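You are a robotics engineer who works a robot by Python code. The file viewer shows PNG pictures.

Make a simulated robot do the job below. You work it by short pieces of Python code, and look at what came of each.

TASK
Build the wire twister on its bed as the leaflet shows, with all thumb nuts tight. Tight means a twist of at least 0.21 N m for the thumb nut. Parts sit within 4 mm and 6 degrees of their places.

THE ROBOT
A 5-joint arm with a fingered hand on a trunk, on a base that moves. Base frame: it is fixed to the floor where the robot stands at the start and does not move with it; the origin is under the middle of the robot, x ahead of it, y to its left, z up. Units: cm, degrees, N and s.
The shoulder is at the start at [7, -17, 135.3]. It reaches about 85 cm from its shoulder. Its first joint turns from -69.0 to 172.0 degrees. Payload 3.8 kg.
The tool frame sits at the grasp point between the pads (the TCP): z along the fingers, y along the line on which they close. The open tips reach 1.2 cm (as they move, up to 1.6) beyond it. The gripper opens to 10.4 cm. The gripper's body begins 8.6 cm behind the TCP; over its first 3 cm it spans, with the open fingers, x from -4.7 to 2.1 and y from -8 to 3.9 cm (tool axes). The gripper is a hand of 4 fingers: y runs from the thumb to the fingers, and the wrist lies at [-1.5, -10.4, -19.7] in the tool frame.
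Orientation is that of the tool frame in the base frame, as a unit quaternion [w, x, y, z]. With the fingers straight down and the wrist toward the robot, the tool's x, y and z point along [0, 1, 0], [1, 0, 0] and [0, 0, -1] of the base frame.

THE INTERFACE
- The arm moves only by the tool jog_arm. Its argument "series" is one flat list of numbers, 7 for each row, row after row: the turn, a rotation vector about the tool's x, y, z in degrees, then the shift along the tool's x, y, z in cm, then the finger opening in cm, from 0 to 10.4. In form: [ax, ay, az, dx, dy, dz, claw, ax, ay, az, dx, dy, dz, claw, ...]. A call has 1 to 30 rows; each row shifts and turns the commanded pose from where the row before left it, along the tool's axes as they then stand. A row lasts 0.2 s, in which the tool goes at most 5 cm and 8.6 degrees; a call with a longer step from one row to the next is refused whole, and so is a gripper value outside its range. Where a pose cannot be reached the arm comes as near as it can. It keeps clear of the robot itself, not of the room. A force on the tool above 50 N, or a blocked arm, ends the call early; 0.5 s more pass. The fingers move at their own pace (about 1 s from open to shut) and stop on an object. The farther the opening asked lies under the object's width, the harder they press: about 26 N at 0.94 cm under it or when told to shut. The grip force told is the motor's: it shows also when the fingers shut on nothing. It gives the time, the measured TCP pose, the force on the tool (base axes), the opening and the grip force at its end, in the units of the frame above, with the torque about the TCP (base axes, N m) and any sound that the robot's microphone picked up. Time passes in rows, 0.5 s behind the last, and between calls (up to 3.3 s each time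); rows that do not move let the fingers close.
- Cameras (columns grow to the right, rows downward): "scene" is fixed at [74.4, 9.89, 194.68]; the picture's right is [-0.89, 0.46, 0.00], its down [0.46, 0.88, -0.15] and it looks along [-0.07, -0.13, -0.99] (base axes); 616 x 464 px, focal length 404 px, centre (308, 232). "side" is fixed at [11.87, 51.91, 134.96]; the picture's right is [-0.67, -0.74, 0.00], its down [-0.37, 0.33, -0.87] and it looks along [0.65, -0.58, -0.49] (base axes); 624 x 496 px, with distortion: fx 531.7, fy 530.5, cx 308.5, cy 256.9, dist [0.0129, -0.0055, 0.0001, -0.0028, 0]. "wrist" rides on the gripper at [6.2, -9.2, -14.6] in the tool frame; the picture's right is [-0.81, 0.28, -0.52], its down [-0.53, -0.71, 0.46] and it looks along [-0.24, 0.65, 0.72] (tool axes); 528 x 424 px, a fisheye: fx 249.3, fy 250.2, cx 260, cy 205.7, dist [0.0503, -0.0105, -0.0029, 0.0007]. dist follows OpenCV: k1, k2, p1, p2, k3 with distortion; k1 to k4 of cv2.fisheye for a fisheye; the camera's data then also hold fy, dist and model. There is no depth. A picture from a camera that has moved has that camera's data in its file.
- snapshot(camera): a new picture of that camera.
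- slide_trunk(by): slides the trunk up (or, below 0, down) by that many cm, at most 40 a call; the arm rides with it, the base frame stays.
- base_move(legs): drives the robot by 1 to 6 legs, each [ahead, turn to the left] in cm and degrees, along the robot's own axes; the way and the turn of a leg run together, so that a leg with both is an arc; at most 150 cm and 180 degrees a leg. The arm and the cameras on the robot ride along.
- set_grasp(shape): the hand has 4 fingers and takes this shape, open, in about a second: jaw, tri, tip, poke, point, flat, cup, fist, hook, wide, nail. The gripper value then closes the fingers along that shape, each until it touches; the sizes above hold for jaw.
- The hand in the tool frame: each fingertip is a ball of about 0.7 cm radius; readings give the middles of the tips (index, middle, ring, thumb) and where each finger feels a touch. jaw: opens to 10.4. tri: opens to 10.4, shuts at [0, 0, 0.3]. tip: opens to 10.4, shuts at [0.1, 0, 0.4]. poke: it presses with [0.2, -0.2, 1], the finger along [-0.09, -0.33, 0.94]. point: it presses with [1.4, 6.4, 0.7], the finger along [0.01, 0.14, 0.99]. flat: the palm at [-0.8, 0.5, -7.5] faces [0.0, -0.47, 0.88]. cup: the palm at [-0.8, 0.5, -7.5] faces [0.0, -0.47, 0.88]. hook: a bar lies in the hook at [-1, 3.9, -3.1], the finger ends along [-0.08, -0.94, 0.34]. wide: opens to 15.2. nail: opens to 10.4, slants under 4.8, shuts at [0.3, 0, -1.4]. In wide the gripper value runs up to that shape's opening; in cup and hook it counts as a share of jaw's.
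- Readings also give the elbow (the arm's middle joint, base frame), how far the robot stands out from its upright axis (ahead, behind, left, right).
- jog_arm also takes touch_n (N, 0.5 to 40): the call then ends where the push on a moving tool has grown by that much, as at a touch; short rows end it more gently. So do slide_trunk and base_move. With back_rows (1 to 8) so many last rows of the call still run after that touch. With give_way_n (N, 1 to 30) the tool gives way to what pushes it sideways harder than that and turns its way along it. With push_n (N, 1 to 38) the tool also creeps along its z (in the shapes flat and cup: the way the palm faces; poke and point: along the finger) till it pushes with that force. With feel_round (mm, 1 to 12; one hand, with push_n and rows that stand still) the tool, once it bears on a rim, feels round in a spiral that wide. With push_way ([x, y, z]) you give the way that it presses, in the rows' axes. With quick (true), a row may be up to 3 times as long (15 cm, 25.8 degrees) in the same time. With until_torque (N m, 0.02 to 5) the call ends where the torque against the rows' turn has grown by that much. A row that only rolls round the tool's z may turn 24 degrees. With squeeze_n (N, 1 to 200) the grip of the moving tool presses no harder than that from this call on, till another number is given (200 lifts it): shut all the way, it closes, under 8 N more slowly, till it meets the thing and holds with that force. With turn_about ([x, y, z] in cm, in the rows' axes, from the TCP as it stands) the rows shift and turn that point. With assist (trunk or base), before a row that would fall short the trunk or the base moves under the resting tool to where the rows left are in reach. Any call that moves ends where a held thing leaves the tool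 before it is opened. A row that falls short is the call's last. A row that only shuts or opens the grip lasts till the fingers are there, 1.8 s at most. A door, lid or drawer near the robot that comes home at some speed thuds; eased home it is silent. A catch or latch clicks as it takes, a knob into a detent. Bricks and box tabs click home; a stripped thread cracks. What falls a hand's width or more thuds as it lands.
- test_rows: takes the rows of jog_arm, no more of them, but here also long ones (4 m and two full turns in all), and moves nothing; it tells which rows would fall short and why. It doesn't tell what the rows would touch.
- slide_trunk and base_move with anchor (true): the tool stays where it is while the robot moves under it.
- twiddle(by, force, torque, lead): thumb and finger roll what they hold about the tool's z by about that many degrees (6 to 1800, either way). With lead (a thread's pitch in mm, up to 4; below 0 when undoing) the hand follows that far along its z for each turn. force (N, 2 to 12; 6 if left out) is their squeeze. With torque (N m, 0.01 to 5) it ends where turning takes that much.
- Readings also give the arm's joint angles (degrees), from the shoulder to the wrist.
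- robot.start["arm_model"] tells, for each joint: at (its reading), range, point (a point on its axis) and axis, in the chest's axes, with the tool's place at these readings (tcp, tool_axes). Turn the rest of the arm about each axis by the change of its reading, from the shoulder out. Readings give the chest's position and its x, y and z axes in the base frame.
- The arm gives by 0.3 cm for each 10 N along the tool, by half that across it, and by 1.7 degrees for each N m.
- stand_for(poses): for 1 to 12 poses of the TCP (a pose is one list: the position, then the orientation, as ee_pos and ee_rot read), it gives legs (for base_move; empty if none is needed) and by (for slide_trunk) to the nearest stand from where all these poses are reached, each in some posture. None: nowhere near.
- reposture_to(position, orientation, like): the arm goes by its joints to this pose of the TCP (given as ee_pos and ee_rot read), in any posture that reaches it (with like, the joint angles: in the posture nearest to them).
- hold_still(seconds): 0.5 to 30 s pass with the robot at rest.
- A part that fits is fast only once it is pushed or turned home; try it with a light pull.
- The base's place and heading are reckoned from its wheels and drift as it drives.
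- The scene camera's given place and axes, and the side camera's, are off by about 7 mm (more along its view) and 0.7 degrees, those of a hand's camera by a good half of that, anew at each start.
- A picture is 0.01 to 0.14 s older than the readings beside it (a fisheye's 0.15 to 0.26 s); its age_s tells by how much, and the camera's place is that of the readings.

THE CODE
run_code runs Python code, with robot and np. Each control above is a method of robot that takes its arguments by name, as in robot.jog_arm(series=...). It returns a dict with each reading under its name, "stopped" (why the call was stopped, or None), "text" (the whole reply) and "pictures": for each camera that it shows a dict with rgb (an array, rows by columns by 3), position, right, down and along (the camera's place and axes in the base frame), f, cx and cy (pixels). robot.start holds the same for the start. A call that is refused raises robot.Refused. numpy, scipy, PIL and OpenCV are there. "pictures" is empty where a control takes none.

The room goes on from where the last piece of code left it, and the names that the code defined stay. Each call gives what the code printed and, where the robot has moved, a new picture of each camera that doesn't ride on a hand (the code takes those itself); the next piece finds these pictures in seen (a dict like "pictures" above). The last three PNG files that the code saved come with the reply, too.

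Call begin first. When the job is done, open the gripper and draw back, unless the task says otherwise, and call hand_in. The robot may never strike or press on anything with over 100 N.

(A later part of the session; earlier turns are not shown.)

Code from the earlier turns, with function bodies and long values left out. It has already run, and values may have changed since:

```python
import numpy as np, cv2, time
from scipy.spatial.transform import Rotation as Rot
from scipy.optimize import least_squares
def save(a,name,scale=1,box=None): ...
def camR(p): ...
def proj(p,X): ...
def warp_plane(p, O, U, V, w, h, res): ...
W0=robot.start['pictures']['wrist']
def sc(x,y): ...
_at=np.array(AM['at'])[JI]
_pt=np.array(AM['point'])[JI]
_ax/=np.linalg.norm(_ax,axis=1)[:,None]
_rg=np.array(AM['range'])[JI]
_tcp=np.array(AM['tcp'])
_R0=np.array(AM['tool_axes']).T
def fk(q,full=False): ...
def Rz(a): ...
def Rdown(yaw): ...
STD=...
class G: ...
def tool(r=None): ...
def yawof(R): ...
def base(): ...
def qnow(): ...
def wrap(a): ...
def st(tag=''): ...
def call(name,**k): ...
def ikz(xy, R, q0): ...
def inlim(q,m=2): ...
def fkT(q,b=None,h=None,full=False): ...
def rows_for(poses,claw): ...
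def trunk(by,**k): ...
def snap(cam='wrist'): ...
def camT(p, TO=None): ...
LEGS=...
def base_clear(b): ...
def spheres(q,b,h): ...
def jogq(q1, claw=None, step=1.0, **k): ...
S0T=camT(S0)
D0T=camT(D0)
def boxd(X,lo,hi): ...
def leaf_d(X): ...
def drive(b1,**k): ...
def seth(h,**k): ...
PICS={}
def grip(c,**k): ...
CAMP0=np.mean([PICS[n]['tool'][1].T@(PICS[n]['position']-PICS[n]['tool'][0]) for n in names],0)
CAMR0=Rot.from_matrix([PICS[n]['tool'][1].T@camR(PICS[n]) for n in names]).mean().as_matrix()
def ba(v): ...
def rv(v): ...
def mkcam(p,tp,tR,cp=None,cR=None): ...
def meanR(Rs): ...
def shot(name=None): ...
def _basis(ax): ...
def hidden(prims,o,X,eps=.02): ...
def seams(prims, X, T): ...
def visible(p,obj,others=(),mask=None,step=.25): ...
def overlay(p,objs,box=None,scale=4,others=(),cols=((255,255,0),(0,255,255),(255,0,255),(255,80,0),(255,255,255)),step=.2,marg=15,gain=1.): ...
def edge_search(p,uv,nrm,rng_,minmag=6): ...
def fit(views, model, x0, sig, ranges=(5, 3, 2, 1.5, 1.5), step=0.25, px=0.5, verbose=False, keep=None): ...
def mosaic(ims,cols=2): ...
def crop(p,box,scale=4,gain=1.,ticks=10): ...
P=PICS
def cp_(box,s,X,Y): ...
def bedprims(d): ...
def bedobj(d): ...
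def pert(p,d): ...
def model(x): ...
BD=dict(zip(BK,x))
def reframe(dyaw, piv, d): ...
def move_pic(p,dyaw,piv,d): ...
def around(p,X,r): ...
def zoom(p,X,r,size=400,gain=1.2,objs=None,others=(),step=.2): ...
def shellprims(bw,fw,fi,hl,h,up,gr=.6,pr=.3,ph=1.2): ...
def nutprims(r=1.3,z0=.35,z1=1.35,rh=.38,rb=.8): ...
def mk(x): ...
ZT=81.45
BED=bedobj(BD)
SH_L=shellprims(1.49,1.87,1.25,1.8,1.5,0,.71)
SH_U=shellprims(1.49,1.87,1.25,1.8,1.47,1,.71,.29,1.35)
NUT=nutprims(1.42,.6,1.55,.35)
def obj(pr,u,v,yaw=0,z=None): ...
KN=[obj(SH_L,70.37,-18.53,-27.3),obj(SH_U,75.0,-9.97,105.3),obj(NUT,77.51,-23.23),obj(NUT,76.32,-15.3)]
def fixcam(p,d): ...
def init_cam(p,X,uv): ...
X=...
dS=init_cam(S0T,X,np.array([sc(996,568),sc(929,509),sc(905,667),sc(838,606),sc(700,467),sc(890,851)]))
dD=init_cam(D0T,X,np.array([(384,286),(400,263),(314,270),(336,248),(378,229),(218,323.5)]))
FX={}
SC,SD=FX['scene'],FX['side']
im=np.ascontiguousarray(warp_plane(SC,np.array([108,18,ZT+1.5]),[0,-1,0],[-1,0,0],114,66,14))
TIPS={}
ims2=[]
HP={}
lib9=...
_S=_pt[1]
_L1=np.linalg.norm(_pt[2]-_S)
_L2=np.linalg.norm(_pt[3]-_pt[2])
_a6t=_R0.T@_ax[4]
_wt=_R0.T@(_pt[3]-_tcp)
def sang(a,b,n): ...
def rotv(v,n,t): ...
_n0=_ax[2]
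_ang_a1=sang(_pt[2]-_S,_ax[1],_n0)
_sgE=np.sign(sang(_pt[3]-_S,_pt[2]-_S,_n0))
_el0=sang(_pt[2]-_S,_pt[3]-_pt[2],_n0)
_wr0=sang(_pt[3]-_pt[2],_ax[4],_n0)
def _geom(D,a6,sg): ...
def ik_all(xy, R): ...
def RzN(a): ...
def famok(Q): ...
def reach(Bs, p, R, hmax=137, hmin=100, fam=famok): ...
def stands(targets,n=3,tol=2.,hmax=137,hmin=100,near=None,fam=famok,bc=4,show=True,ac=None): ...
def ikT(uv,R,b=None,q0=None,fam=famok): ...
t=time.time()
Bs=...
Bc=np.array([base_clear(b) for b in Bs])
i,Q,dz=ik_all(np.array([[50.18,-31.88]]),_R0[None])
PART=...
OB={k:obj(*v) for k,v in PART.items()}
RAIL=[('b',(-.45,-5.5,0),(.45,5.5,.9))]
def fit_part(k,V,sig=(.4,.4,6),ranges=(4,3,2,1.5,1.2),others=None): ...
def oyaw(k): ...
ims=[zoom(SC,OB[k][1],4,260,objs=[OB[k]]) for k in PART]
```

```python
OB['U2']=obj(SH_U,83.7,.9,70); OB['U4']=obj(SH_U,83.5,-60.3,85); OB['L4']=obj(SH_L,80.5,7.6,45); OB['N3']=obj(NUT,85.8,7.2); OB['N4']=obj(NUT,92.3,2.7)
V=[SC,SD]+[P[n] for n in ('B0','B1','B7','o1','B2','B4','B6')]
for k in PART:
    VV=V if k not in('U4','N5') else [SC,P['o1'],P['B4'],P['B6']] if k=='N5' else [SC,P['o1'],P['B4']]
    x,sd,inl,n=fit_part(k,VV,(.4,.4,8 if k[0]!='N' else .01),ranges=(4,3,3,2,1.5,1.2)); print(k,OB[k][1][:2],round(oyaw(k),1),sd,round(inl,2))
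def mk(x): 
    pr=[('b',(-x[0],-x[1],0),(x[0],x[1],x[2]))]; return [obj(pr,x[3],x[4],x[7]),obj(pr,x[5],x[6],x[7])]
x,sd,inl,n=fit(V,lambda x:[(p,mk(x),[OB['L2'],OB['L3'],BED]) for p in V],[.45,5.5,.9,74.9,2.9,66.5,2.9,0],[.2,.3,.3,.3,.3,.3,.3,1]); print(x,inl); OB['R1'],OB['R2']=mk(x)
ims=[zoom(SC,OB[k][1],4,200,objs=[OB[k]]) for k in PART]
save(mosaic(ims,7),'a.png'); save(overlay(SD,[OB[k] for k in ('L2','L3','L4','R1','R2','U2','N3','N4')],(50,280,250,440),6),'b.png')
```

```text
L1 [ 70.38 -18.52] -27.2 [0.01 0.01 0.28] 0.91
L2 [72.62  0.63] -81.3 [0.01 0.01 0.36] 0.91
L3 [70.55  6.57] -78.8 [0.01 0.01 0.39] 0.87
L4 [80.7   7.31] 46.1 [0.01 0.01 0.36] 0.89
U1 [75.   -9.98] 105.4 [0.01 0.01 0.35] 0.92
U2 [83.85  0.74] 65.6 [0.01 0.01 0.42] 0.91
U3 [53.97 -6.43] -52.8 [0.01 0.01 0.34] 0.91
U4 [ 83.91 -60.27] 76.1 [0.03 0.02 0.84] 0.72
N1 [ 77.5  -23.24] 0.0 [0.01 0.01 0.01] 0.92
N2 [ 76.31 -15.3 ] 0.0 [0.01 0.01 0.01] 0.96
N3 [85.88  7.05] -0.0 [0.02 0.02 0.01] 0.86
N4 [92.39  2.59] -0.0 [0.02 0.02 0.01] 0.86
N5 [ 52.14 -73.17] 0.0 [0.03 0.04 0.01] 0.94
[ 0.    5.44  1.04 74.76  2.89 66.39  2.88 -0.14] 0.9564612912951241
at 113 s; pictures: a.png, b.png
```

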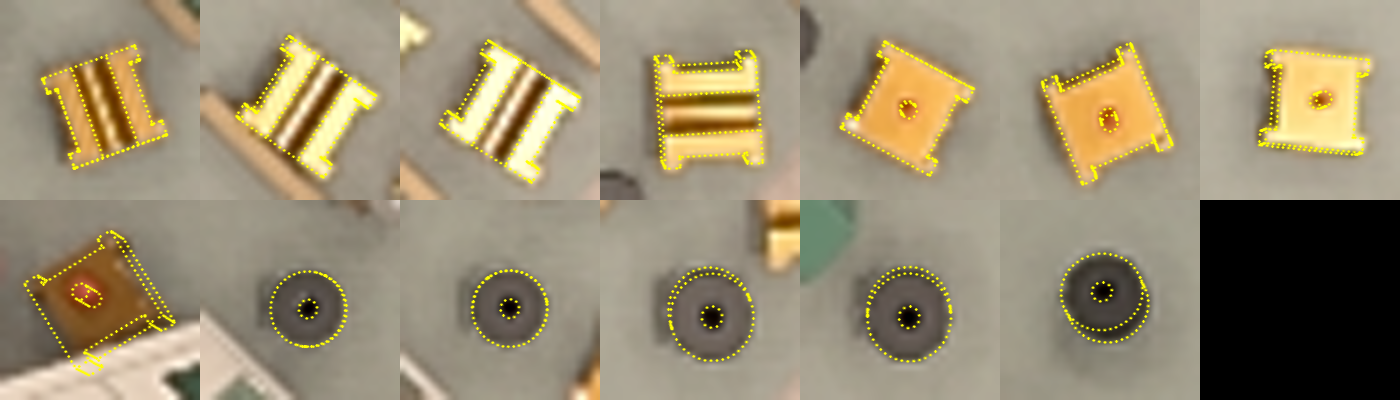

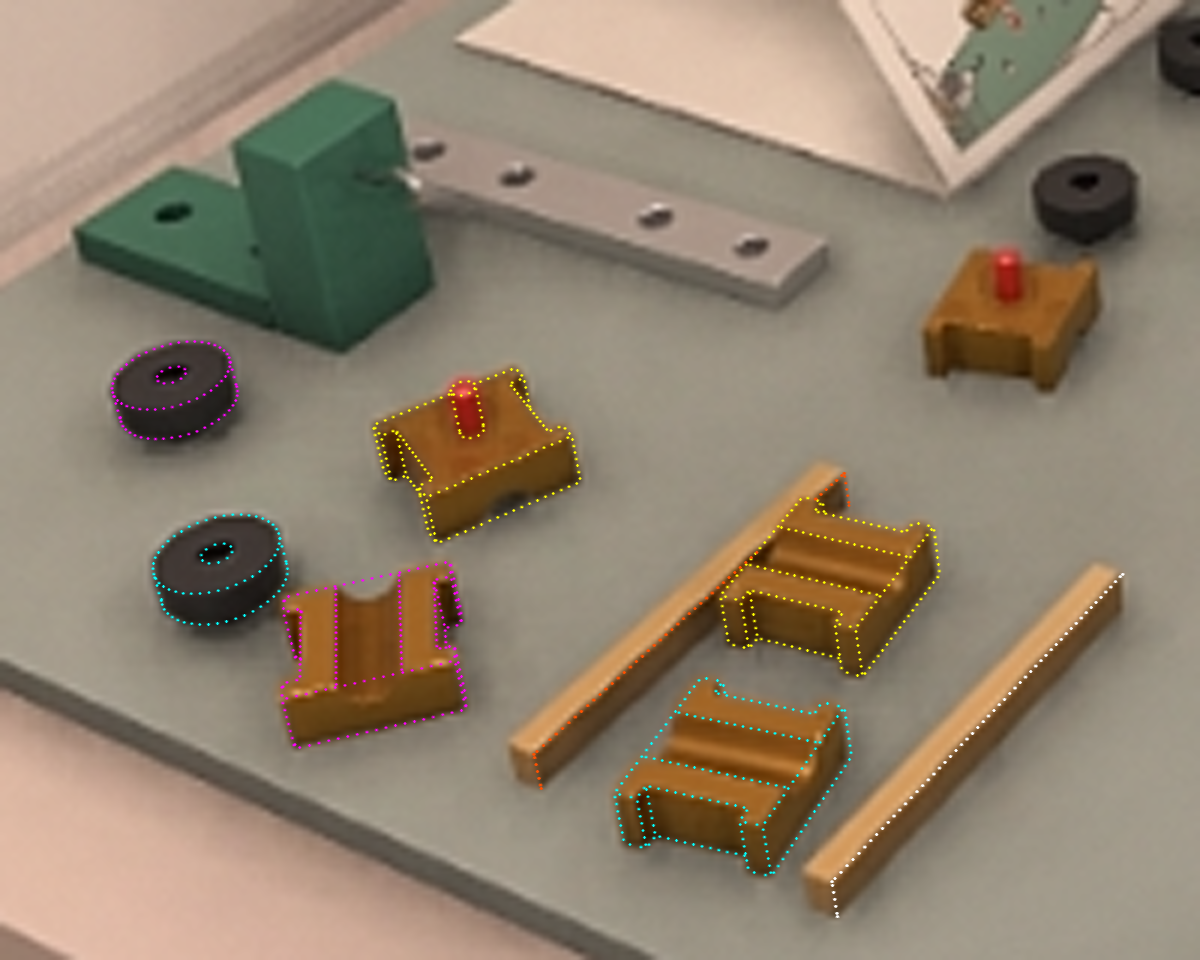

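```python
x,sd,inl,n=fit(V,lambda x:[(p,mk(x),[OB['L2'],OB['L3'],BED]) for p in V],[.35,5.45,1.0,75.1,2.9,66.75,2.9,0],[.05,.3,.1,.1,.3,.1,.3,1],ranges=(2,1.5,1.2)); print(x,inl); OB['R1'],OB['R2']=mk(x)
lib10=r'''
G.held=None; G.hp=None; G.hR=None
_BODY=np.array([(528,165),(470,168),(452,180),(400,158),(335,138),(310,143),(298,175),(303,205),(286,228),(278,255),(274,280),(280,305),(300,310),(345,279),(400,330),(420,400),(455,424),(528,424)])
_yy,_xx=np.mgrid[:424,:528]; _RIM=np.hypot(_xx-260,_yy-205.7)>266
def hand_mask(r):
    m=np.zeros((424,528),np.uint8); cv2.fillPoly(m,[_BODY],1); c=mkcam(W0,np.zeros(3),np.eye(3)); T=np.array(r['fingertips']); uv=proj(c,T); I=lambda a:(int(round(a[0])),int(round(a[1])))
    for i in range(3):
        if T[i,2]>-3:
            k=proj(c,T[i]+[0,1.7,-3.8])[0]; cv2.line(m,I(uv[i]),I(k),1,21); cv2.line(m,I(k),(312,175),1,27)
    k=proj(c,T[3]+[0,-1.0,-1.5])[0]; cv2.line(m,I(uv[3]),I(k),1,25); cv2.line(m,I(k),I(proj(c,T[3]*[1,.6,1]+[0,-2.7,-4.6])[0]),1,36); cv2.line(m,I(proj(c,T[3]*[1,.6,1]+[0,-2.7,-4.6])[0]),(315,250),1,52)
    m[_RIM]=1; return m
def shot(name=None,wait=True):
    if wait: call('hold_still',seconds=.5)
    p=camT(snap()); tp,tR=tool()
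    R2=camR(p)@CAMR0.T; p2=p['position']-R2@CAMP0
    p['r']=G.r; p['TO']=G.TO.copy(); p['mask']=hand_mask(G.r)
    p=mkcam(p,(tp+p2)/2,meanR([tR,R2]))
    if name: PICS[name]=p
    G.last=p; return p
def pert(p,d):
    tp,tR=p['tool']; return mkcam(p,tp+d[:3],rv(d[3:6])@tR)
def held_obj(p,hp=None,hR=None):
    tp,tR=p['tool']; return (OB[G.held][0],tp+tR@(G.hp if hp is None else hp),tR@(G.hR if hR is None else hR))
def world_objs(p,skip=()):
    out=[]
    for n,o in OB.items():
        if n==G.held or n in skip: continue
        if n=='bed' or np.linalg.norm(o[1][:2]-p['position'][:2])<42: out.append(o)
    return out
def coarse(p,objs,others,rxy=2.,ryaw=3.,sxy=.2,syaw=.75):
    Xs=[];Ns=[]
    for ob in objs:
        X,T,K,N,ok,uv=visible(p,ob,[o for o in objs if o is not ob]+list(others),step=.5)
        Xw=X[ok]@ob[2].T+ob[1]; t=proj(p,Xw+.02*T[ok]@ob[2].T)-uv[ok]; t/=np.linalg.norm(t,axis=1)[:,None]+1e-9; Xs.append(Xw); Ns.append(np.c_[t[:,1],-t[:,0]])
    X=np.concatenate(Xs); N=np.concatenate(Ns)
    if len(X)>700: k=np.linspace(0,len(X)-1,700).astype(int); X,N=X[k],N[k]
    im=cv2.GaussianBlur((255*(p['rgb'].astype(np.float32)/255)**.7).astype(np.float32),(0,0),1.2); gx=cv2.Sobel(im,-1,1,0)/8; gy=cv2.Sobel(im,-1,0,1)/8
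    gx[p['mask']>0]=0; gy[p['mask']>0]=0
    a=(gx*gx).sum(2); b=(gx*gy).sum(2); c=(gy*gy).sum(2); piv=p['tool'][0]; best=(-1,None)
    g=np.arange(-rxy,rxy+.01,sxy); D=np.array([(x,y,0) for x in g for y in g])
    for yw in np.arange(-ryaw,ryaw+.01,syaw):
        Y=((X-piv)[None]-D[:,None])@Rz(yw)+piv; uv=proj(p,Y.reshape(-1,3)).reshape(len(D),-1,2); i=np.clip(uv[...,1].round().astype(int),0,423); j=np.clip(uv[...,0].round().astype(int),0,527)
        e=a[i,j]*N[:,0]**2+2*b[i,j]*N[:,0]*N[:,1]+c[i,j]*N[:,1]**2; tot=a[i,j]+c[i,j]
        s=(np.minimum(np.sqrt(np.maximum(e,0)),12)*(e/(tot+1e-6))**2).mean(1); k=s.argmax()
        if s[k]>best[0]: best=(s[k],np.r_[D[k],0,0,yw])
    return best[1]
def locate(p=None,big=False,skip=(),quiet=False,objs=None,upd=True):
    p=shot() if p is None else p; objs=world_objs(p,skip) if objs is None else objs; oth=[held_obj(p)] if G.held else []
    d0=coarse(p,objs,oth) if big else np.zeros(6)
    x,sd,inl,n=fit([p],lambda x:[(pert(p,x),objs,oth)],d0,[.3,.3,.07,.12,.12,.6],ranges=(3,2,1.5,1.2),step=.35)
    if not quiet: print('  loc d',x,'sd',sd[[0,1,5]],'inl %.2f n %d'%(inl,n))
    if upd: reframe(x[5],p['tool'][0],x[:2])
    p=pert(p,x); G.last=p; G.inl=inl; return p
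def fit_held(p,sig=(.15,.15,.05,2,2,3),ranges=(4,3,2,1.5,1.2),extra=()):
    hp,hR=G.hp.copy(),G.hR.copy(); V=[p]+list(extra)
    x,sd,inl,n=fit(V,lambda x:[(c,[held_obj(c,hp+x[:3],rv(x[3:])@hR)],[]) for c in V],np.zeros(6),sig,ranges,step=.15)
    G.hp,G.hR=hp+x[:3],rv(x[3:])@hR; print('  held d',x,'sd',sd,'inl %.2f n %d'%(inl,n)); return x
def chk(tag=''):
    if G.r['stopped']: st('STOPPED '+tag); raise RuntimeError(G.r['stopped'])
def goto(uv,R,z,zsafe=None,fam=famok,q=None):
    # arm move with the tool kept at or above zsafe, then the trunk sets z
    q0=qnow(); q1=ikT(uv,R,fam=fam) if q is None else q
    if q1 is None: raise RuntimeError('unreachable')
    zsafe=min(z,tool()[0][2]) if zsafe is None else zsafe
    zmin=min(fk(q0+(q1-q0)*t)[0][2] for t in np.linspace(0,1,15)); h=max(G.r['chest position'][2],zsafe-zmin)
    if h>148.65: raise RuntimeError('trunk too short: %.1f'%h)
    seth(h); chk('up')
    S=np.concatenate([spheres(q0+(q1-q0)*t,base(),h) for t in np.linspace(0,1,12)])
    c=min((leaf_d(S[:,:3])-S[:,3]).min(),(boxd(S[:,:3],(45,-200,0),(110,-91.5,200))-S[:,3]).min(),(106-S[:,0]-S[:,3]).min())
    if c<G.minclear: raise RuntimeError('path clearance %.1f'%c)
    jogq(q1); chk('arm'); seth(G.r['chest position'][2]+z-tool()[0][2]); chk('down')
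G.minclear=1.5
def nudge(d,rot=(0,0,0),about=None,**k):
    # small exact relative move: shift d (table axes), turn rot (rotation vector, table axes, degrees) about a point
    q0=qnow(); b=base(); p0,R0=fkT(q0,b); d=np.array(d,float); Rr=rv(rot)
    if about is not None: e=tool()[0]-about; d=d+Rr@e-e
    q1=ikT(p0[:2]+d[:2],Rr@R0,b,q0)
    if q1 is None: raise RuntimeError('nudge unreachable')
    p1,R1=fkT(q1,b); dz=p0[2]+d[2]-p1[2]
    if dz>.015: trunk(dz); chk()
    if np.abs(q1-q0).max()>.005:
        n=int(max(np.linalg.norm(p1-p0)/1.5,np.linalg.norm(rot)/4))+1; qs=[q0]
        for i in range(1,n+1): qs.append(ikT(p0[:2]+d[:2]*i/n,rv(np.array(rot)*i/n)@R0,b,qs[-1]))
        call('jog_arm',series=rows_for([fkT(q,b) for q in qs],G.claw),**k); chk()
    if dz<-.015: trunk(dz,**k)
    return dz
def force(s=.6):
    r=call('hold_still',seconds=s); return Rz(G.TO[0])@np.array(r['mean force'])
def touches(): return {k:v for k,v in G.r.items() if k not in STD and k!='mean force' and v is not None}
def lower(dz,step=.15,fmax=3.,f0=None,verbose=True):
    # trunk down in small steps till the upward force has grown by fmax
    f0=force(1.) if f0 is None else f0; done=0; log=[]
    while done<dz-1e-6:
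        s=min(step,dz-done); trunk(-s); done+=s; f=force(.5)-f0; log.append((done,f))
        if f[2]>fmax or np.hypot(f[0],f[1])>2.5*fmax: break
    if verbose: print('  lower',' '.join('%.2f:%.1f'%(d,f[2]) for d,f in log[-7:]),'f',f.round(1),'z %.2f'%tool()[0][2])
    return done,f
'''
open('lib10.py','w').write(lib10); exec(lib10)
POCK={'a':(54.52,-20),'b':(59.48,-20),'c':(54.52,-27.96),'d':(59.48,-27.96)}
t=time.time()
B=stands([((70.4,-18.5,82.6),Rdown(62.8)),((59.5,-28,87.5),Rdown(90))]); print(time.time()-t)
B=stands([((54.5,-20,87.5),Rdown(90)),((59.5,-28,87.5),Rdown(90)),((59.5,-20,87.5),Rdown(90)),((54.5,-28,87.5),Rdown(90))])
ims=[]
for key in (('tri',7),('tri',3.6),('tip',5),('tip',2.5)):
    p=HP[key]; m=hand_mask(p['r']); im=p['rgb'].copy(); im[cv2.morphologyEx(m,cv2.MORPH_GRADIENT,np.ones((2,2)))>0]=(255,0,0); ims.append(crop(dict(rgb=im),(200,140,350,340),2))
save(mosaic(ims,4),'a.png')
```

```text
[ 0.38  5.46  1.08 75.11  2.91 66.75  2.9   0.  ] 0.9720367008019724
stand [  2. -24.  40.] margin 12.0 clear 21.3 of 487 [([-43, 132, 88, 20, 114], 105), ([-53, 111, 95, 24, 70], 124)]
stand [ 14. -36.  50.] margin 12.0 clear 9.3 of 487 [([-47, 132, 114, -14, 122], 112), ([-54, 105, 122, -9, 72], 126)]
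stand [  2. -36.  50.] margin 12.0 clear 21.3 of 487 [([-46, 133, 87, 14, 123], 106), ([-50, 112, 100, 15, 80], 123)]
1.6304874420166016
stand [ -1. -15.  30.] margin 12.0 clear 23.5 of 505 [([-44, 125, 103, 27, 78], 116), ([-49, 120, 85, 42, 71], 117), ([-38, 130, 92, 41, 85], 108), ([-53, 115, 94, 31, 65], 123)]
stand [  5. -27.  40.] margin 12.0 clear 18.3 of 505 [([-43, 124, 120, 4, 86], 117), ([-52, 113, 104, 16, 72], 124), ([-41, 127, 110, 15, 89], 115), ([-54, 109, 112, 7, 68], 126)]
stand [ -4. -33.  50.] margin 12.0 clear 27.3 of 505 [([-46, 121, 100, 16, 90], 118), ([-51, 111, 86, 29, 79], 122), ([-44, 123, 89, 28, 93], 114), ([-52, 108, 96, 18, 75], 125)]
at 113 s; pictures: a.png
```

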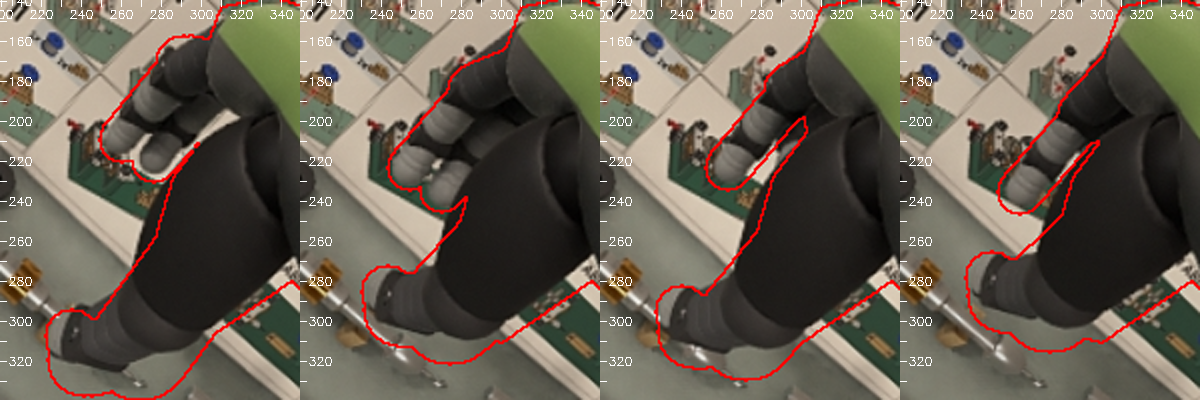

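```python
b=np.array([6,-27,40.])
for uv,psi in [((70.4,-18.5),62.8)]+[(v,90) for v in POCK.values()]: print(reach(b[None],np.r_[uv,87.],Rdown(psi)))
call('set_grasp',shape='tri'); grip(5.2); seth(145)
print(np.round(drive(b),1)); st('drive')
goto((68,-21),Rdown(62.8),98); st()
p=locate(big=True); p=locate(); st()
save(overlay(p,world_objs(p),(0,0,400,424),2.5),'a.png')
```

```text
(array([[-41.6 , 134.47,  98.34,  10.73, 117.53]]), array([110.42]), array([12.53]))
(array([[-43.53, 124.14, 121.69,   2.16,  85.65]]), array([117.66]), array([22.31]))
(array([[-41.8 , 126.21, 111.98,  12.87,  88.16]]), array([115.46]), array([20.79]))
(array([[-54.29, 108.27, 113.79,   5.25,  67.1 ]]), array([126.54]), array([11.71]))
(array([[-52.02, 112.04, 105.39,  14.43,  71.43]]), array([124.45]), array([13.98]))
[[ -6.    0. ]
 [  0.   56.6]
 [-18.4   0. ]
 [  0.  -30. ]]
drive p [ 61.64 -22.23 111.18] yaw 40.1 tilt [ 0.3 -0.1] base [  6.  -26.6  38.9] h 144.9 q [-52 131 122 -31 130] F [-0.8 -0.6  0.3] M [-0.03 -0.02 -0.01] gap 5.18 grip 0.0 
 p [ 68.07 -20.96  98.04] yaw 62.8 tilt [0.2 0.1] base [  6.  -26.7  38.9] h 125.3 q [-43 130 104   5 112] F [ 0.1  0.9 -0.6] M [-0.    0.02 -0.01] gap 5.18 grip 0.0 
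  loc d [ 0.11  0.61 -0.09 -0.1  -0.    0.6 ] sd [0.01 0.01 0.02] inl 0.92 n 1117
  loc d [-0.01  0.01 -0.09 -0.11 -0.01 -0.01] sd [0.01 0.01 0.02] inl 0.92 n 1119
 p [ 68.15 -20.38  98.02] yaw 63.4 tilt [ 0.1 -0. ] base [  6.2 -26.7  39.5] h 125.2 q [-43 130 104   5 112] F [0.8 0.2 0.4] M [ 0.    0.   -0.01] gap 5.18 grip 0.0 {'mean force': [0.07, -0.46, 0.37]}
at 129 s; pictures: scene, side, a.png
```

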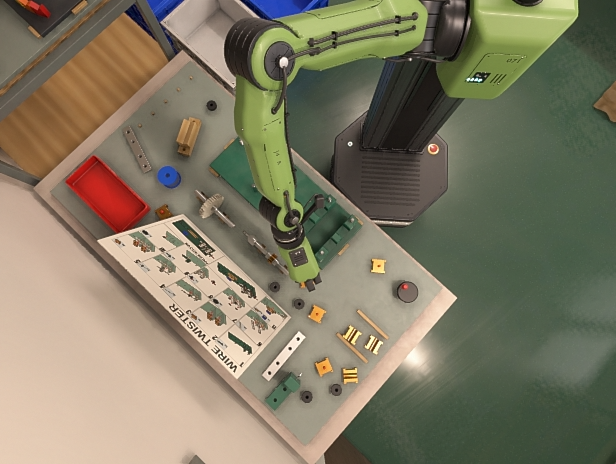

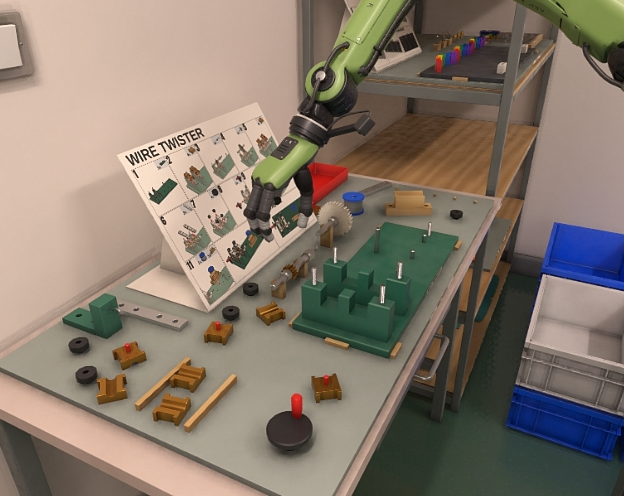

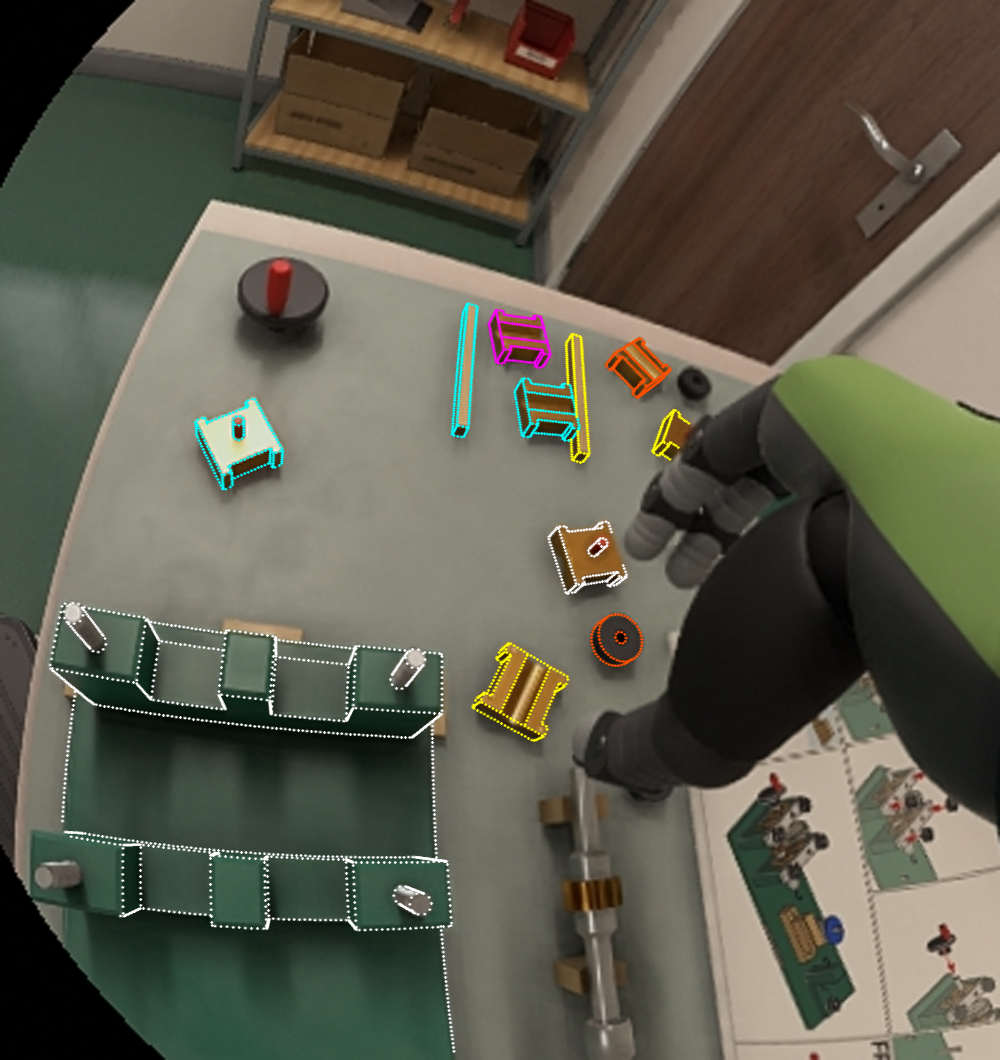

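```python
def align(uv,R,n=2,tol=.04,loc=None,z=None):
    # visual servo of the tool's xy and orientation
    for i in range(n+1):
        p=locate(quiet=True) if loc is None else loc()
        tp,tR=p['tool']; tg=uv() if callable(uv) else (np.array(uv),R)
        d=np.r_[tg[0][:2]-tp[:2],0 if z is None else z-tp[2]]; rot=np.degrees(Rot.from_matrix(tg[1]@tR.T).as_rotvec())
        print('  align',d,rot,'z %.2f inl %.2f'%(tp[2],G.inl))
        if np.linalg.norm(d[:2])>2.5 or np.linalg.norm(rot)>12: raise RuntimeError('align too far')
        if i==n or (np.linalg.norm(d[:2])<tol and np.linalg.norm(rot)<.45): break
        nudge(d,rot)
    return p
k='L1'; psi=oyaw(k)+90; R=Rdown(psi); tgt=OB[k][1]-R@[.45,0,0]
goto(tgt,R,95); p=align(tgt,R,1)
trunk(87-tool()[0][2]); p=align(tgt,R,2); st()
trunk(ZT+1.6-p['tool'][0][2]); st()
d,f=lower(.9,.1,2.); st(); print(touches())
p=locate(); print(p['tool'][0])
save(zoom(p,OB[k][1],6,700,objs=[OB[k]]),'a.png')
```

```text
align [-0.04  0.06  0.  ] [-0.07 -0.17  0.08] z 95.08 inl 0.93
  align [0.04 0.   0.  ] [ 0.   -0.17  0.11] z 95.06 inl 0.94
  align [-0.02  0.01  0.  ] [-0.07 -0.19  0.1 ] z 86.97 inl 0.92
 p [ 70.78 -18.81  87.  ] yaw 62.7 tilt [-0.2  0.2] base [  6.3 -26.7  39.5] h 109.8 q [-41 135  98  12 118] F [ 0.3 -0.9  0.7] M [ 0.02  0.   -0.02] gap 5.18 grip 0.1 {'mean force': [0.54, 0.07, -0.38]}
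 p [ 70.87 -18.76  83.  ] yaw 62.7 tilt [-0.2  0.2] base [  6.1 -26.8  39.5] h 106.0 q [-41 135  98  12 118] F [ 0.2 -0.5  0.1] M [0. 0. 0.] gap 5.18 grip 0.0 
  lower 0.10:0.5 0.20:0.3 0.30:-0.0 0.40:0.8 0.50:0.3 0.60:0.7 0.70:2.5 f [ 0.2 -0.1  2.5] z 82.45
 p [ 70.83 -18.67  82.45] yaw 62.7 tilt [-0.2  0.2] base [  6.2 -26.7  39.5] h 105.3 q [-41 135  98  12 118] F [ 0.  -0.2  2.6] M [ 0.04 -0.04 -0.04] gap 5.21 grip 0.0 {'mean force': [0.06, -0.15, 2.17], 'touch': [None, [-1.25, 3.2, 1.22], None, None]}
{'touch': [None, [-1.25, 3.2, 1.22], None, None]}
  loc d [-0.06 -0.08 -0.02 -0.07  0.01 -0.06] sd [0.   0.   0.01] inl 0.90 n 944
[ 70.76 -18.75  82.44]
at 145 s; pictures: scene, side, a.png
```

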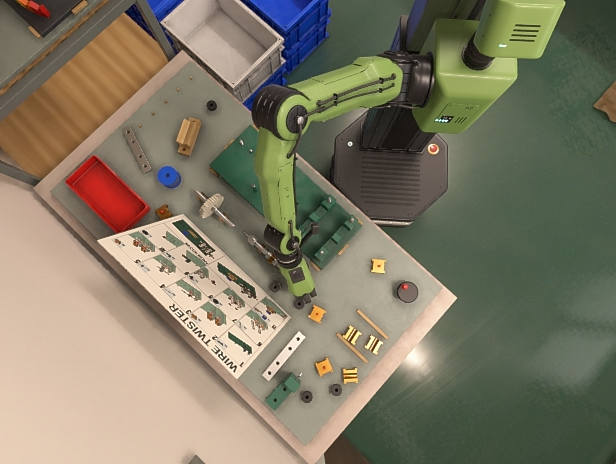

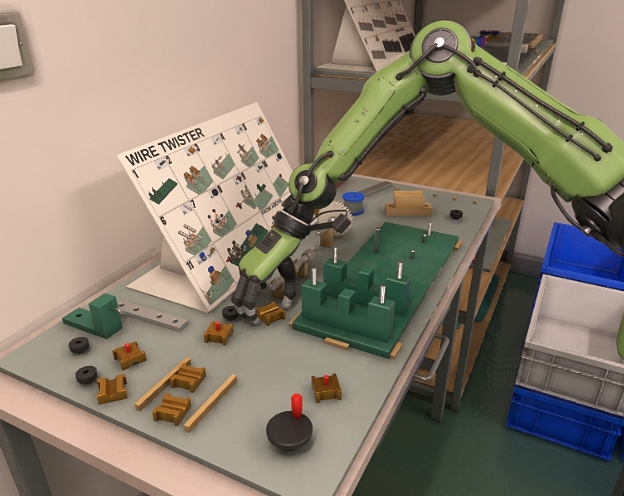

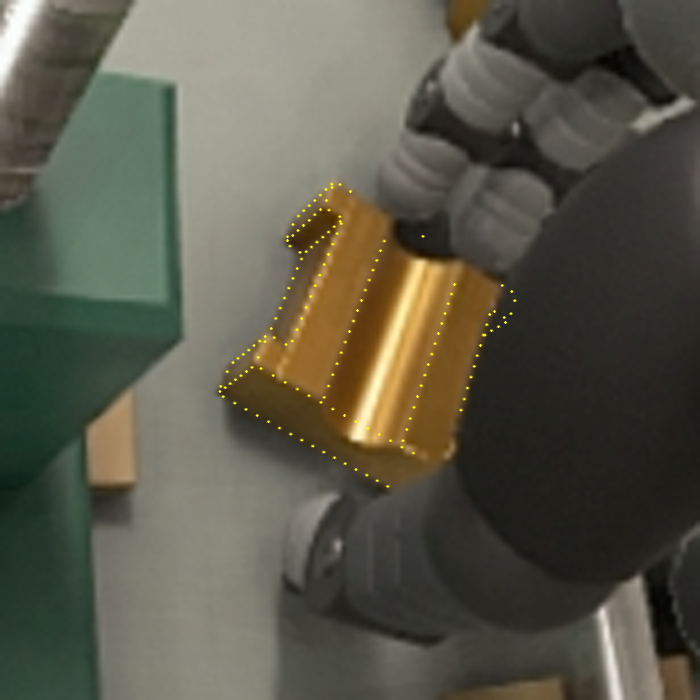

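```python
trunk(.22); p=locate(); F0=force(1.)
def close(n=10,to=0.):
    G.claw=to; r=call('jog_arm',series=[0,0,0,0,0,0,to],squeeze_n=n); r=call('hold_still',seconds=1.); print('  closed gap',r['finger_gap'],'grip',r['grip_force'],'F',(Rz(G.TO[0])@r['mean force']).round(1),touches(),r['fingertips'])
def take(k,p):
    tp,tR=p['tool']; G.held=k; G.hp=tR.T@(OB[k][1]-tp); G.hR=tR.T@OB[k][2]
close(10); take('L1',p); print(G.hp)
p1=locate(); fit_held(p1,(.15,.15,.02,.3,.3,3))
trunk(3); st(); print(force(1.5)-F0)
p2=locate(); fit_held(p2); print(G.hp,Rot.from_matrix(G.hR@np.diag([-1,1,-1])).as_rotvec(degrees=True))
save(mosaic([zoom(p,held_obj(p)[1],5,600,objs=[held_obj(p)]) for p in (p1,p2)]),'a.png')
```

```text
loc d [ 0.04  0.03  0.04 -0.01 -0.02 -0.  ] sd [0.   0.   0.01] inl 0.89 n 926
  closed gap 3.17 grip 9.8 F [ 0.5 -0.3  0.5] {'touch': [[0.83, 1.75, 0.36], [-0.79, 1.64, 0.41], None, [0.01, -1.89, 0.34]]} [[0.96, 2.22, 0.4], [-0.85, 2.07, 0.41], [-2.52, -0.55, -6.45], [-0.1, -2.46, 0.3]]
[0.46 0.01 1.07]
  loc d [-0.    0.01  0.03 -0.05 -0.01 -0.01] sd [0.   0.   0.01] inl 0.89 n 863
  held d [ 0.03 -0.17 -0.    0.07 -0.09  0.49] sd [0.01 0.02 0.02 0.28 0.27 0.34] inl 0.92 n 108
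 p [ 70.76 -18.81  85.45] yaw 62.7 tilt [-0.2  0.2] base [  6.1 -26.6  39.4] h 108.7 q [-41 134  98  12 117] F [ 0.4 -0.8 -1.8] M [ 0.02 -0.03  0.01] gap 3.16 grip 10.5 {'touch': [[0.89, 1.69, 0.4], [-0.8, 1.72, 0.44], None, [0.01, -1.9, 0.26]]}
[ 0.05 -0.01 -1.34]
  loc d [-0.01  0.02  0.04 -0.08  0.04 -0.01] sd [0.   0.   0.02] inl 0.91 n 873
  held d [-0.01 -0.07 -0.02  1.34 -1.18  0.67] sd [0.02 0.03 0.04 0.65 0.63 0.36] inl 0.90 n 101
[ 0.48 -0.23  1.05] [ 1.44 -1.64  1.1 ]
at 155 s; pictures: scene, side, a.png
```

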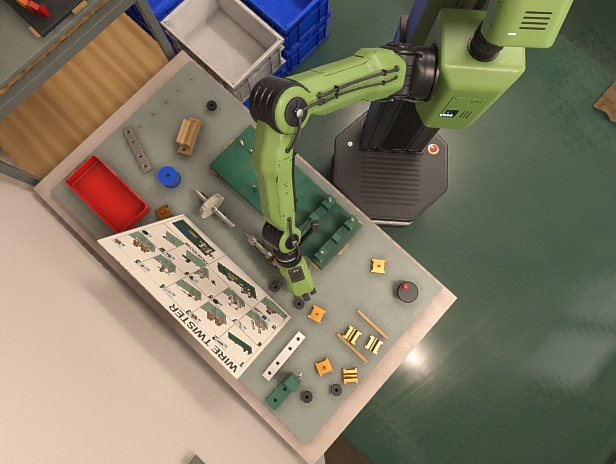

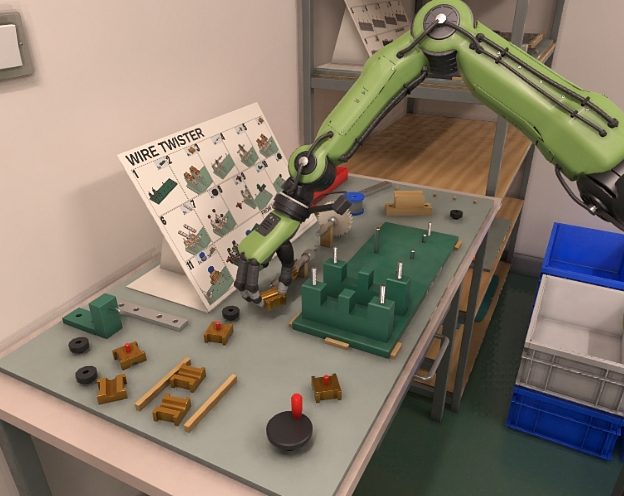

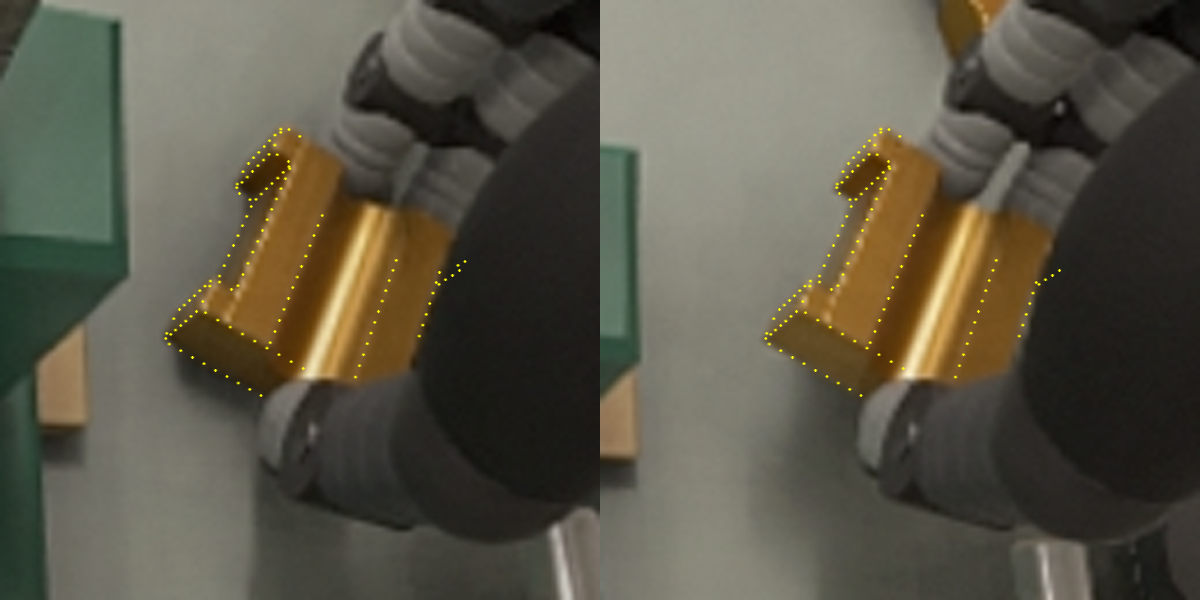

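```python
def inhand_yaw(): return Rot.from_matrix(G.hR@np.diag([-1,1,-1])).as_rotvec(degrees=True)
take('L1',p); fit_held(p1,(.15,.15,.02,.05,.05,3)); fit_held(p1,(.15,.15,.01,.05,.05,3),ranges=(1.5,1.2),extra=[p2]); print(G.hp,inhand_yaw())
def tool_for(pos,Ro):
    tR=Ro@G.hR.T; return np.array(pos,float)-tR@G.hp,tR
def side_pic(): return dict(SD,rgb=snap('side')['rgb'])
def scene_pic(): return dict(SC,rgb=snap('scene')['rgb'])
pk='d'; tp,tR=tool_for((*POCK[pk],BD['zf']),Rz(0)); print(tp,yawof(tR))
trunk(96-tool()[0][2]); goto(tp,tR,95.5); p=align(tp,tR,1)
trunk(tp[2]+3.6-p['tool'][0][2]); p=align(tp,tR,3,tol=.025); st()
ho=held_obj(p); print('shell at',ho[1],Rot.from_matrix(ho[2]).as_rotvec(degrees=True))
d=side_pic()
save(mosaic([zoom(p,ho[1],6,700,objs=[ho,BED]),zoom(d,ho[1],6,700,objs=[ho,BED])]),'a.png')
```

```text
held d [ 0.04 -0.17 -0.    0.   -0.    0.48] sd [0.01 0.02 0.02 0.05 0.05 0.35] inl 0.93 n 109
  held d [ 0.   -0.03 -0.    0.01 -0.01  0.38] sd [0.01 0.01 0.01 0.05 0.05 0.25] inl 0.86 n 198
[ 0.49 -0.19  1.07] [ 0.04 -0.38  0.8 ]
[ 59.98 -27.77  87.38] 90.79774431985282
  align [0.01 0.12 0.  ] [0.31 0.35 0.06] z 95.58 inl 0.91
  align [-0.05 -0.03  0.  ] [0.01 0.05 0.08] z 95.67 inl 0.91
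  align [-0.04 -0.1   0.  ] [-0.06 -0.02  0.06] z 90.98 inl 0.89
  align [0.01 0.07 0.  ] [-0.03 -0.02  0.08] z 91.02 inl 0.92
  align [0.07 0.04 0.  ] [-0.02  0.01  0.08] z 90.98 inl 0.90
  align [-0.04 -0.05  0.  ] [-0.04  0.02  0.11] z 90.94 inl 0.89
 p [ 60.01 -27.75  90.92] yaw 90.7 tilt [-0.5  0.1] base [  6.2 -26.7  39.4] h 127.6 q [-51 113 105  16  72] F [-0.  -0.9 -1.6] M [ 0.    0.   -0.02] gap 3.2 grip 10.5 {'mean force': [-0.1, 0.18, -1.37], 'touch': [[0.89, 1.57, 0.35], [-0.87, 1.65, 0.27], None, [-0.03, -2.0, 0.28]]}
shell at [ 59.52 -27.91  89.88] [ 0.04 -0.02 -0.11]
at 170 s; pictures: scene, side, a.png
```

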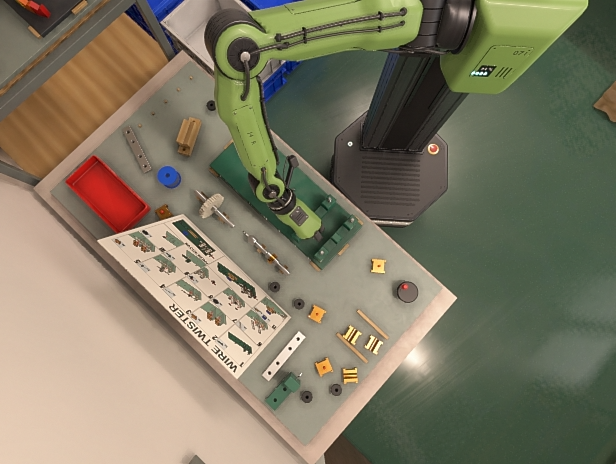

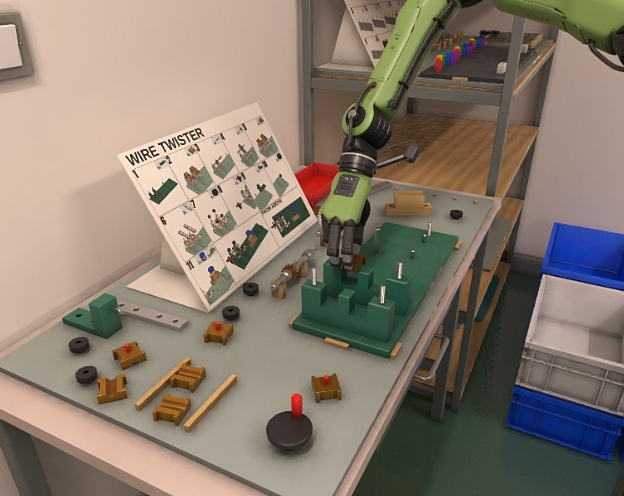

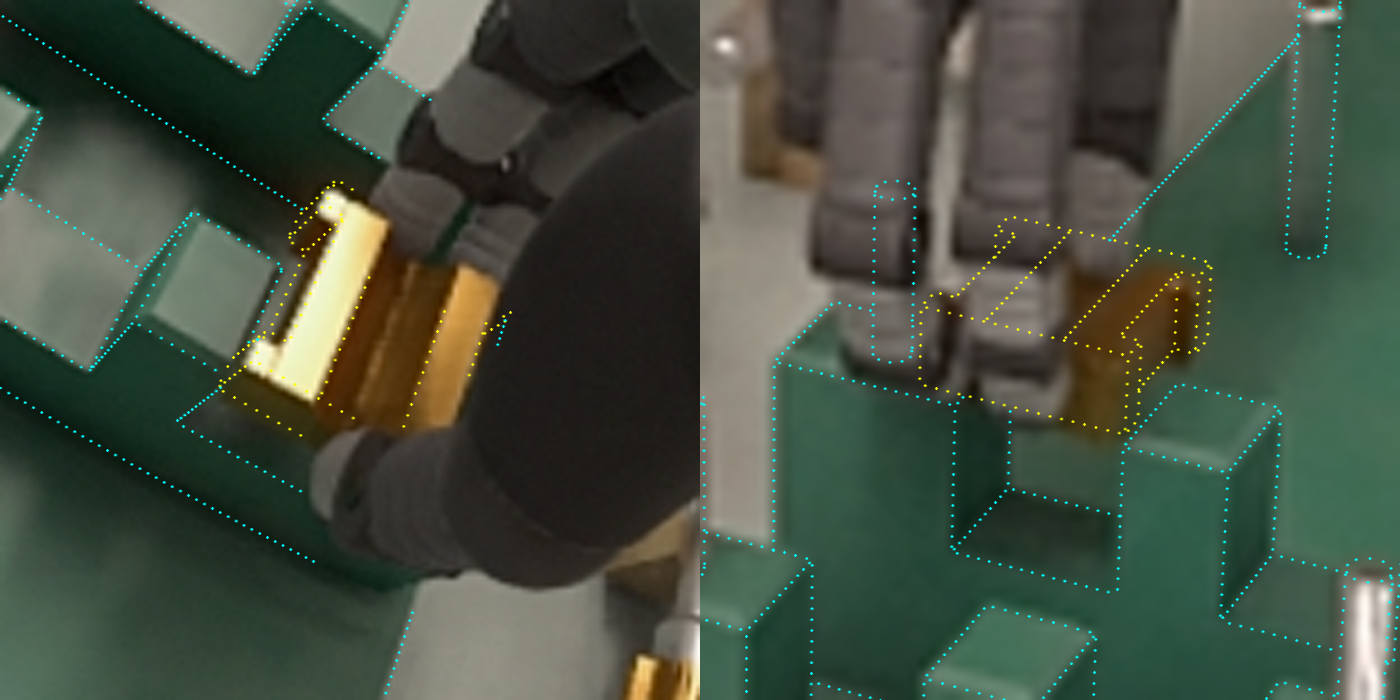

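```python
for i in range(4):
    p=locate(quiet=True); print(held_obj(p)[1].round(3).tolist(),end=' ')
print()
for i in range(3):
    call('jog_arm',series=[0,0,0,0,0,0,G.claw]); p=locate(quiet=True); print(held_obj(p)[1].round(3).tolist(),end=' ')
print()
for d in ([.05,0,0],[-.05,0,0],[0,.05,0],[0,-.05,0]):
    nudge(d); p=locate(quiet=True); print(d,held_obj(p)[1].round(3).tolist())
```

```text
[59.527, -27.92, 89.878] [59.526, -27.918, 89.875] [59.524, -27.919, 89.876] [59.524, -27.917, 89.875] 
[59.524, -27.919, 89.876] [59.524, -27.919, 89.876] [59.525, -27.92, 89.877] 
[0.05, 0, 0] [59.489, -27.869, 89.934]
[-0.05, 0, 0] [59.483, -27.866, 89.928]
[0, 0.05, 0] [59.471, -27.843, 89.917]
[0, -0.05, 0] [59.463, -27.848, 89.915]
at 180 s; pictures: scene, side
```

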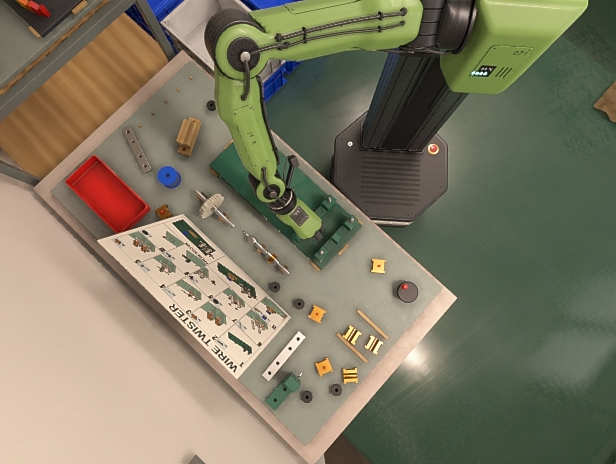

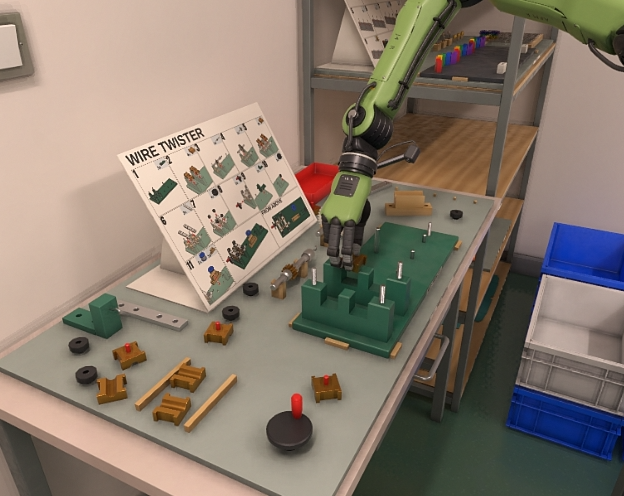

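```python
trunk(.6)
def free_loc(p):
    objs=world_objs(p); oth=[held_obj(p)] if G.held else []
    x,sd,inl,n=fit([p],lambda x:[(pert(p,x),objs,oth)],np.zeros(6),[1,1,1,2,2,2],ranges=(3,2,1.5,1.2,1.2),step=.35); return pert(p,x),sd
p,sd=free_loc(locate(quiet=True)); print(sd); last=held_obj(p)[1]; print(last.round(3))
for d in ([.3,0,0],[.1,0,0],[-.1,0,0],[-.1,0,0],[-.2,0,0],[0,.3,0],[0,.1,0],[0,-.1,0],[0,-.1,0],[0,-.2,0],[.05,0,0],[.05,0,0],[.05,0,0],[-.15,0,0]):
    dz=nudge(d); p0=locate(quiet=True); p,sd=free_loc(p0); x=held_obj(p)[1]; print(d,'dz %.2f'%dz,(x-last).round(3).tolist(),(x-held_obj(p0)[1]).round(3).tolist(),[k for k in touches() if k!='touch']); last=x
print(last)
```

```text
[0.01 0.01 0.02 0.05 0.05 0.03]
[ 59.49 -27.9   90.47]
[0.3, 0, 0] dz -0.18 [0.313, -0.027, 0.043] [-0.003, -0.001, 0.008] []
[0.1, 0, 0] dz -0.06 [0.1, 0.023, -0.073] [-0.003, -0.001, 0.009] []
[-0.1, 0, 0] dz 0.06 [-0.039, 0.056, 0.033] [-0.003, -0.001, 0.009] []
[-0.1, 0, 0] dz 0.06 [-0.124, -0.034, 0.052] [-0.001, 0.0, 0.007] []
[-0.2, 0, 0] dz 0.12 [-0.25, 0.02, 0.008] [-0.001, -0.001, 0.008] []
[0, 0.3, 0] dz -0.26 [-0.036, 0.212, 0.016] [-0.002, -0.002, 0.014] []
[0, 0.1, 0] dz -0.09 [-0.024, 0.168, 0.001] [-0.001, -0.001, 0.016] []
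[0, -0.1, 0] dz 0.09 [0.098, -0.112, -0.052] [-0.001, -0.003, 0.015] []
[0, -0.1, 0] dz 0.09 [-0.094, -0.02, -0.04] [-0.002, 0.001, 0.01] []
[0, -0.2, 0] dz 0.17 [0.065, -0.245, 0.001] [-0.002, -0.001, 0.014] []
[0.05, 0, 0] dz -0.03 [0.0, 0.001, 0.001] [-0.0, -0.0, 0.012] []
[0.05, 0, 0] dz -0.03 [0.07, -0.043, -0.026] [-0.001, 0.001, 0.002] []
[0.05, 0, 0] dz -0.03 [-0.015, -0.008, 0.005] [-0.001, -0.001, 0.007] []
[-0.15, 0, 0] dz 0.09 [-0.14, 0.052, -0.021] [-0.003, -0.0, 0.013] []
[ 59.41 -27.85  90.42]
at 203 s; pictures: scene, side
```

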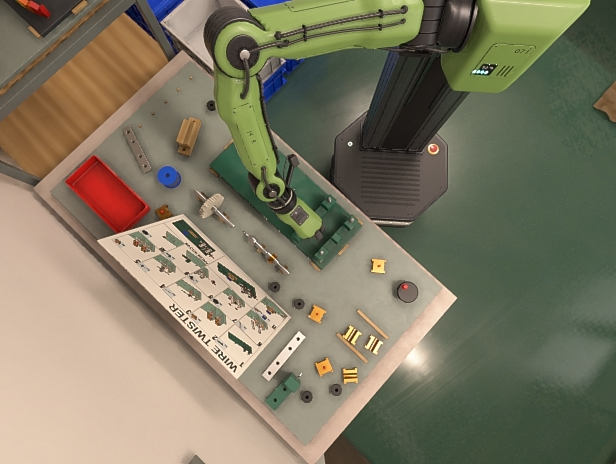

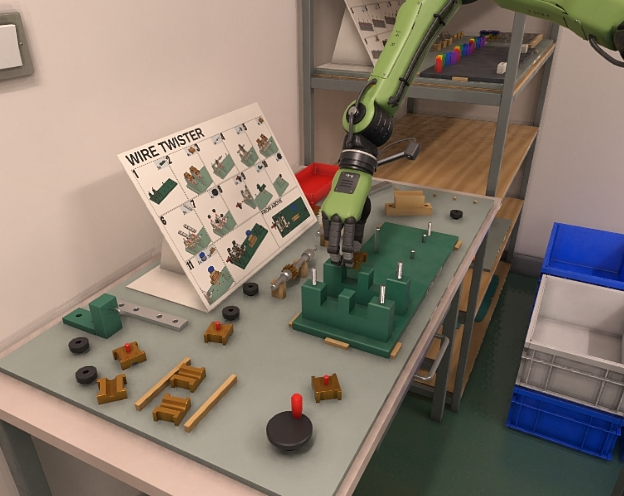

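```python
def align(uv,R,n=2,tol=.04,loc=None,z=None,rtol=.5,gain=1.):
    log=[]
    for i in range(n+1):
        p=locate(quiet=True) if loc is None else loc()
        tp,tR=p['tool']; tg=uv() if callable(uv) else (np.array(uv),R)
        d=np.r_[tg[0][:2]-tp[:2],0 if z is None else z-tp[2]]; rot=np.degrees(Rot.from_matrix(tg[1]@tR.T).as_rotvec())
        log.append('(%.2f %.2f)'%(d[0],d[1]))
        if np.linalg.norm(d[:2])>2.5 or np.linalg.norm(rot)>12: print(log,rot); raise RuntimeError('align too far')
        if i==n or (np.abs(d[:2]).max()<tol and np.linalg.norm(rot)<rtol): break
        nudge(d*(gain if np.linalg.norm(d[:2])<.15 else 1),rot if np.linalg.norm(rot)>.3 else (0,0,0))
    print('  align',' '.join(log),'rot',rot,'z %.2f inl %.2f'%(tp[2],G.inl))
    return p
p=align(tp,tR,10,tol=.035,z=tp[2]+3.35,gain=.8); z0=held_obj(p)[1][2]; print(held_obj(p)[1])
d,f=lower(1.2,.1,2.5)
p=locate(); ho=held_obj(p); print(ho[1],touches()); d=side_pic()
save(mosaic([zoom(p,ho[1],6,700,objs=[ho,BED]),zoom(d,ho[1],6,700,objs=[ho,BED])]),'a.png')
```

```text
align (0.07 -0.10) (0.03 0.04) (-0.04 -0.05) (0.00 -0.00) rot [-0.27 -0.24  0.19] z 90.78 inl 0.90
[ 59.47 -27.95  89.72]
  lower 0.10:0.7 0.20:3.5 f [0.8 0.2 3.5] z 90.58
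  loc d [-0.02 -0.03  0.   -0.09 -0.03 -0.01] sd [0.01 0.01 0.03] inl 0.89 n 523
[ 59.47 -27.85  89.51] {'touch': [[1.09, 1.58, 1.01], [-0.99, 1.83, 0.27], None, [-0.14, -1.73, 0.41]]}
at 212 s; pictures: scene, side, a.png
```

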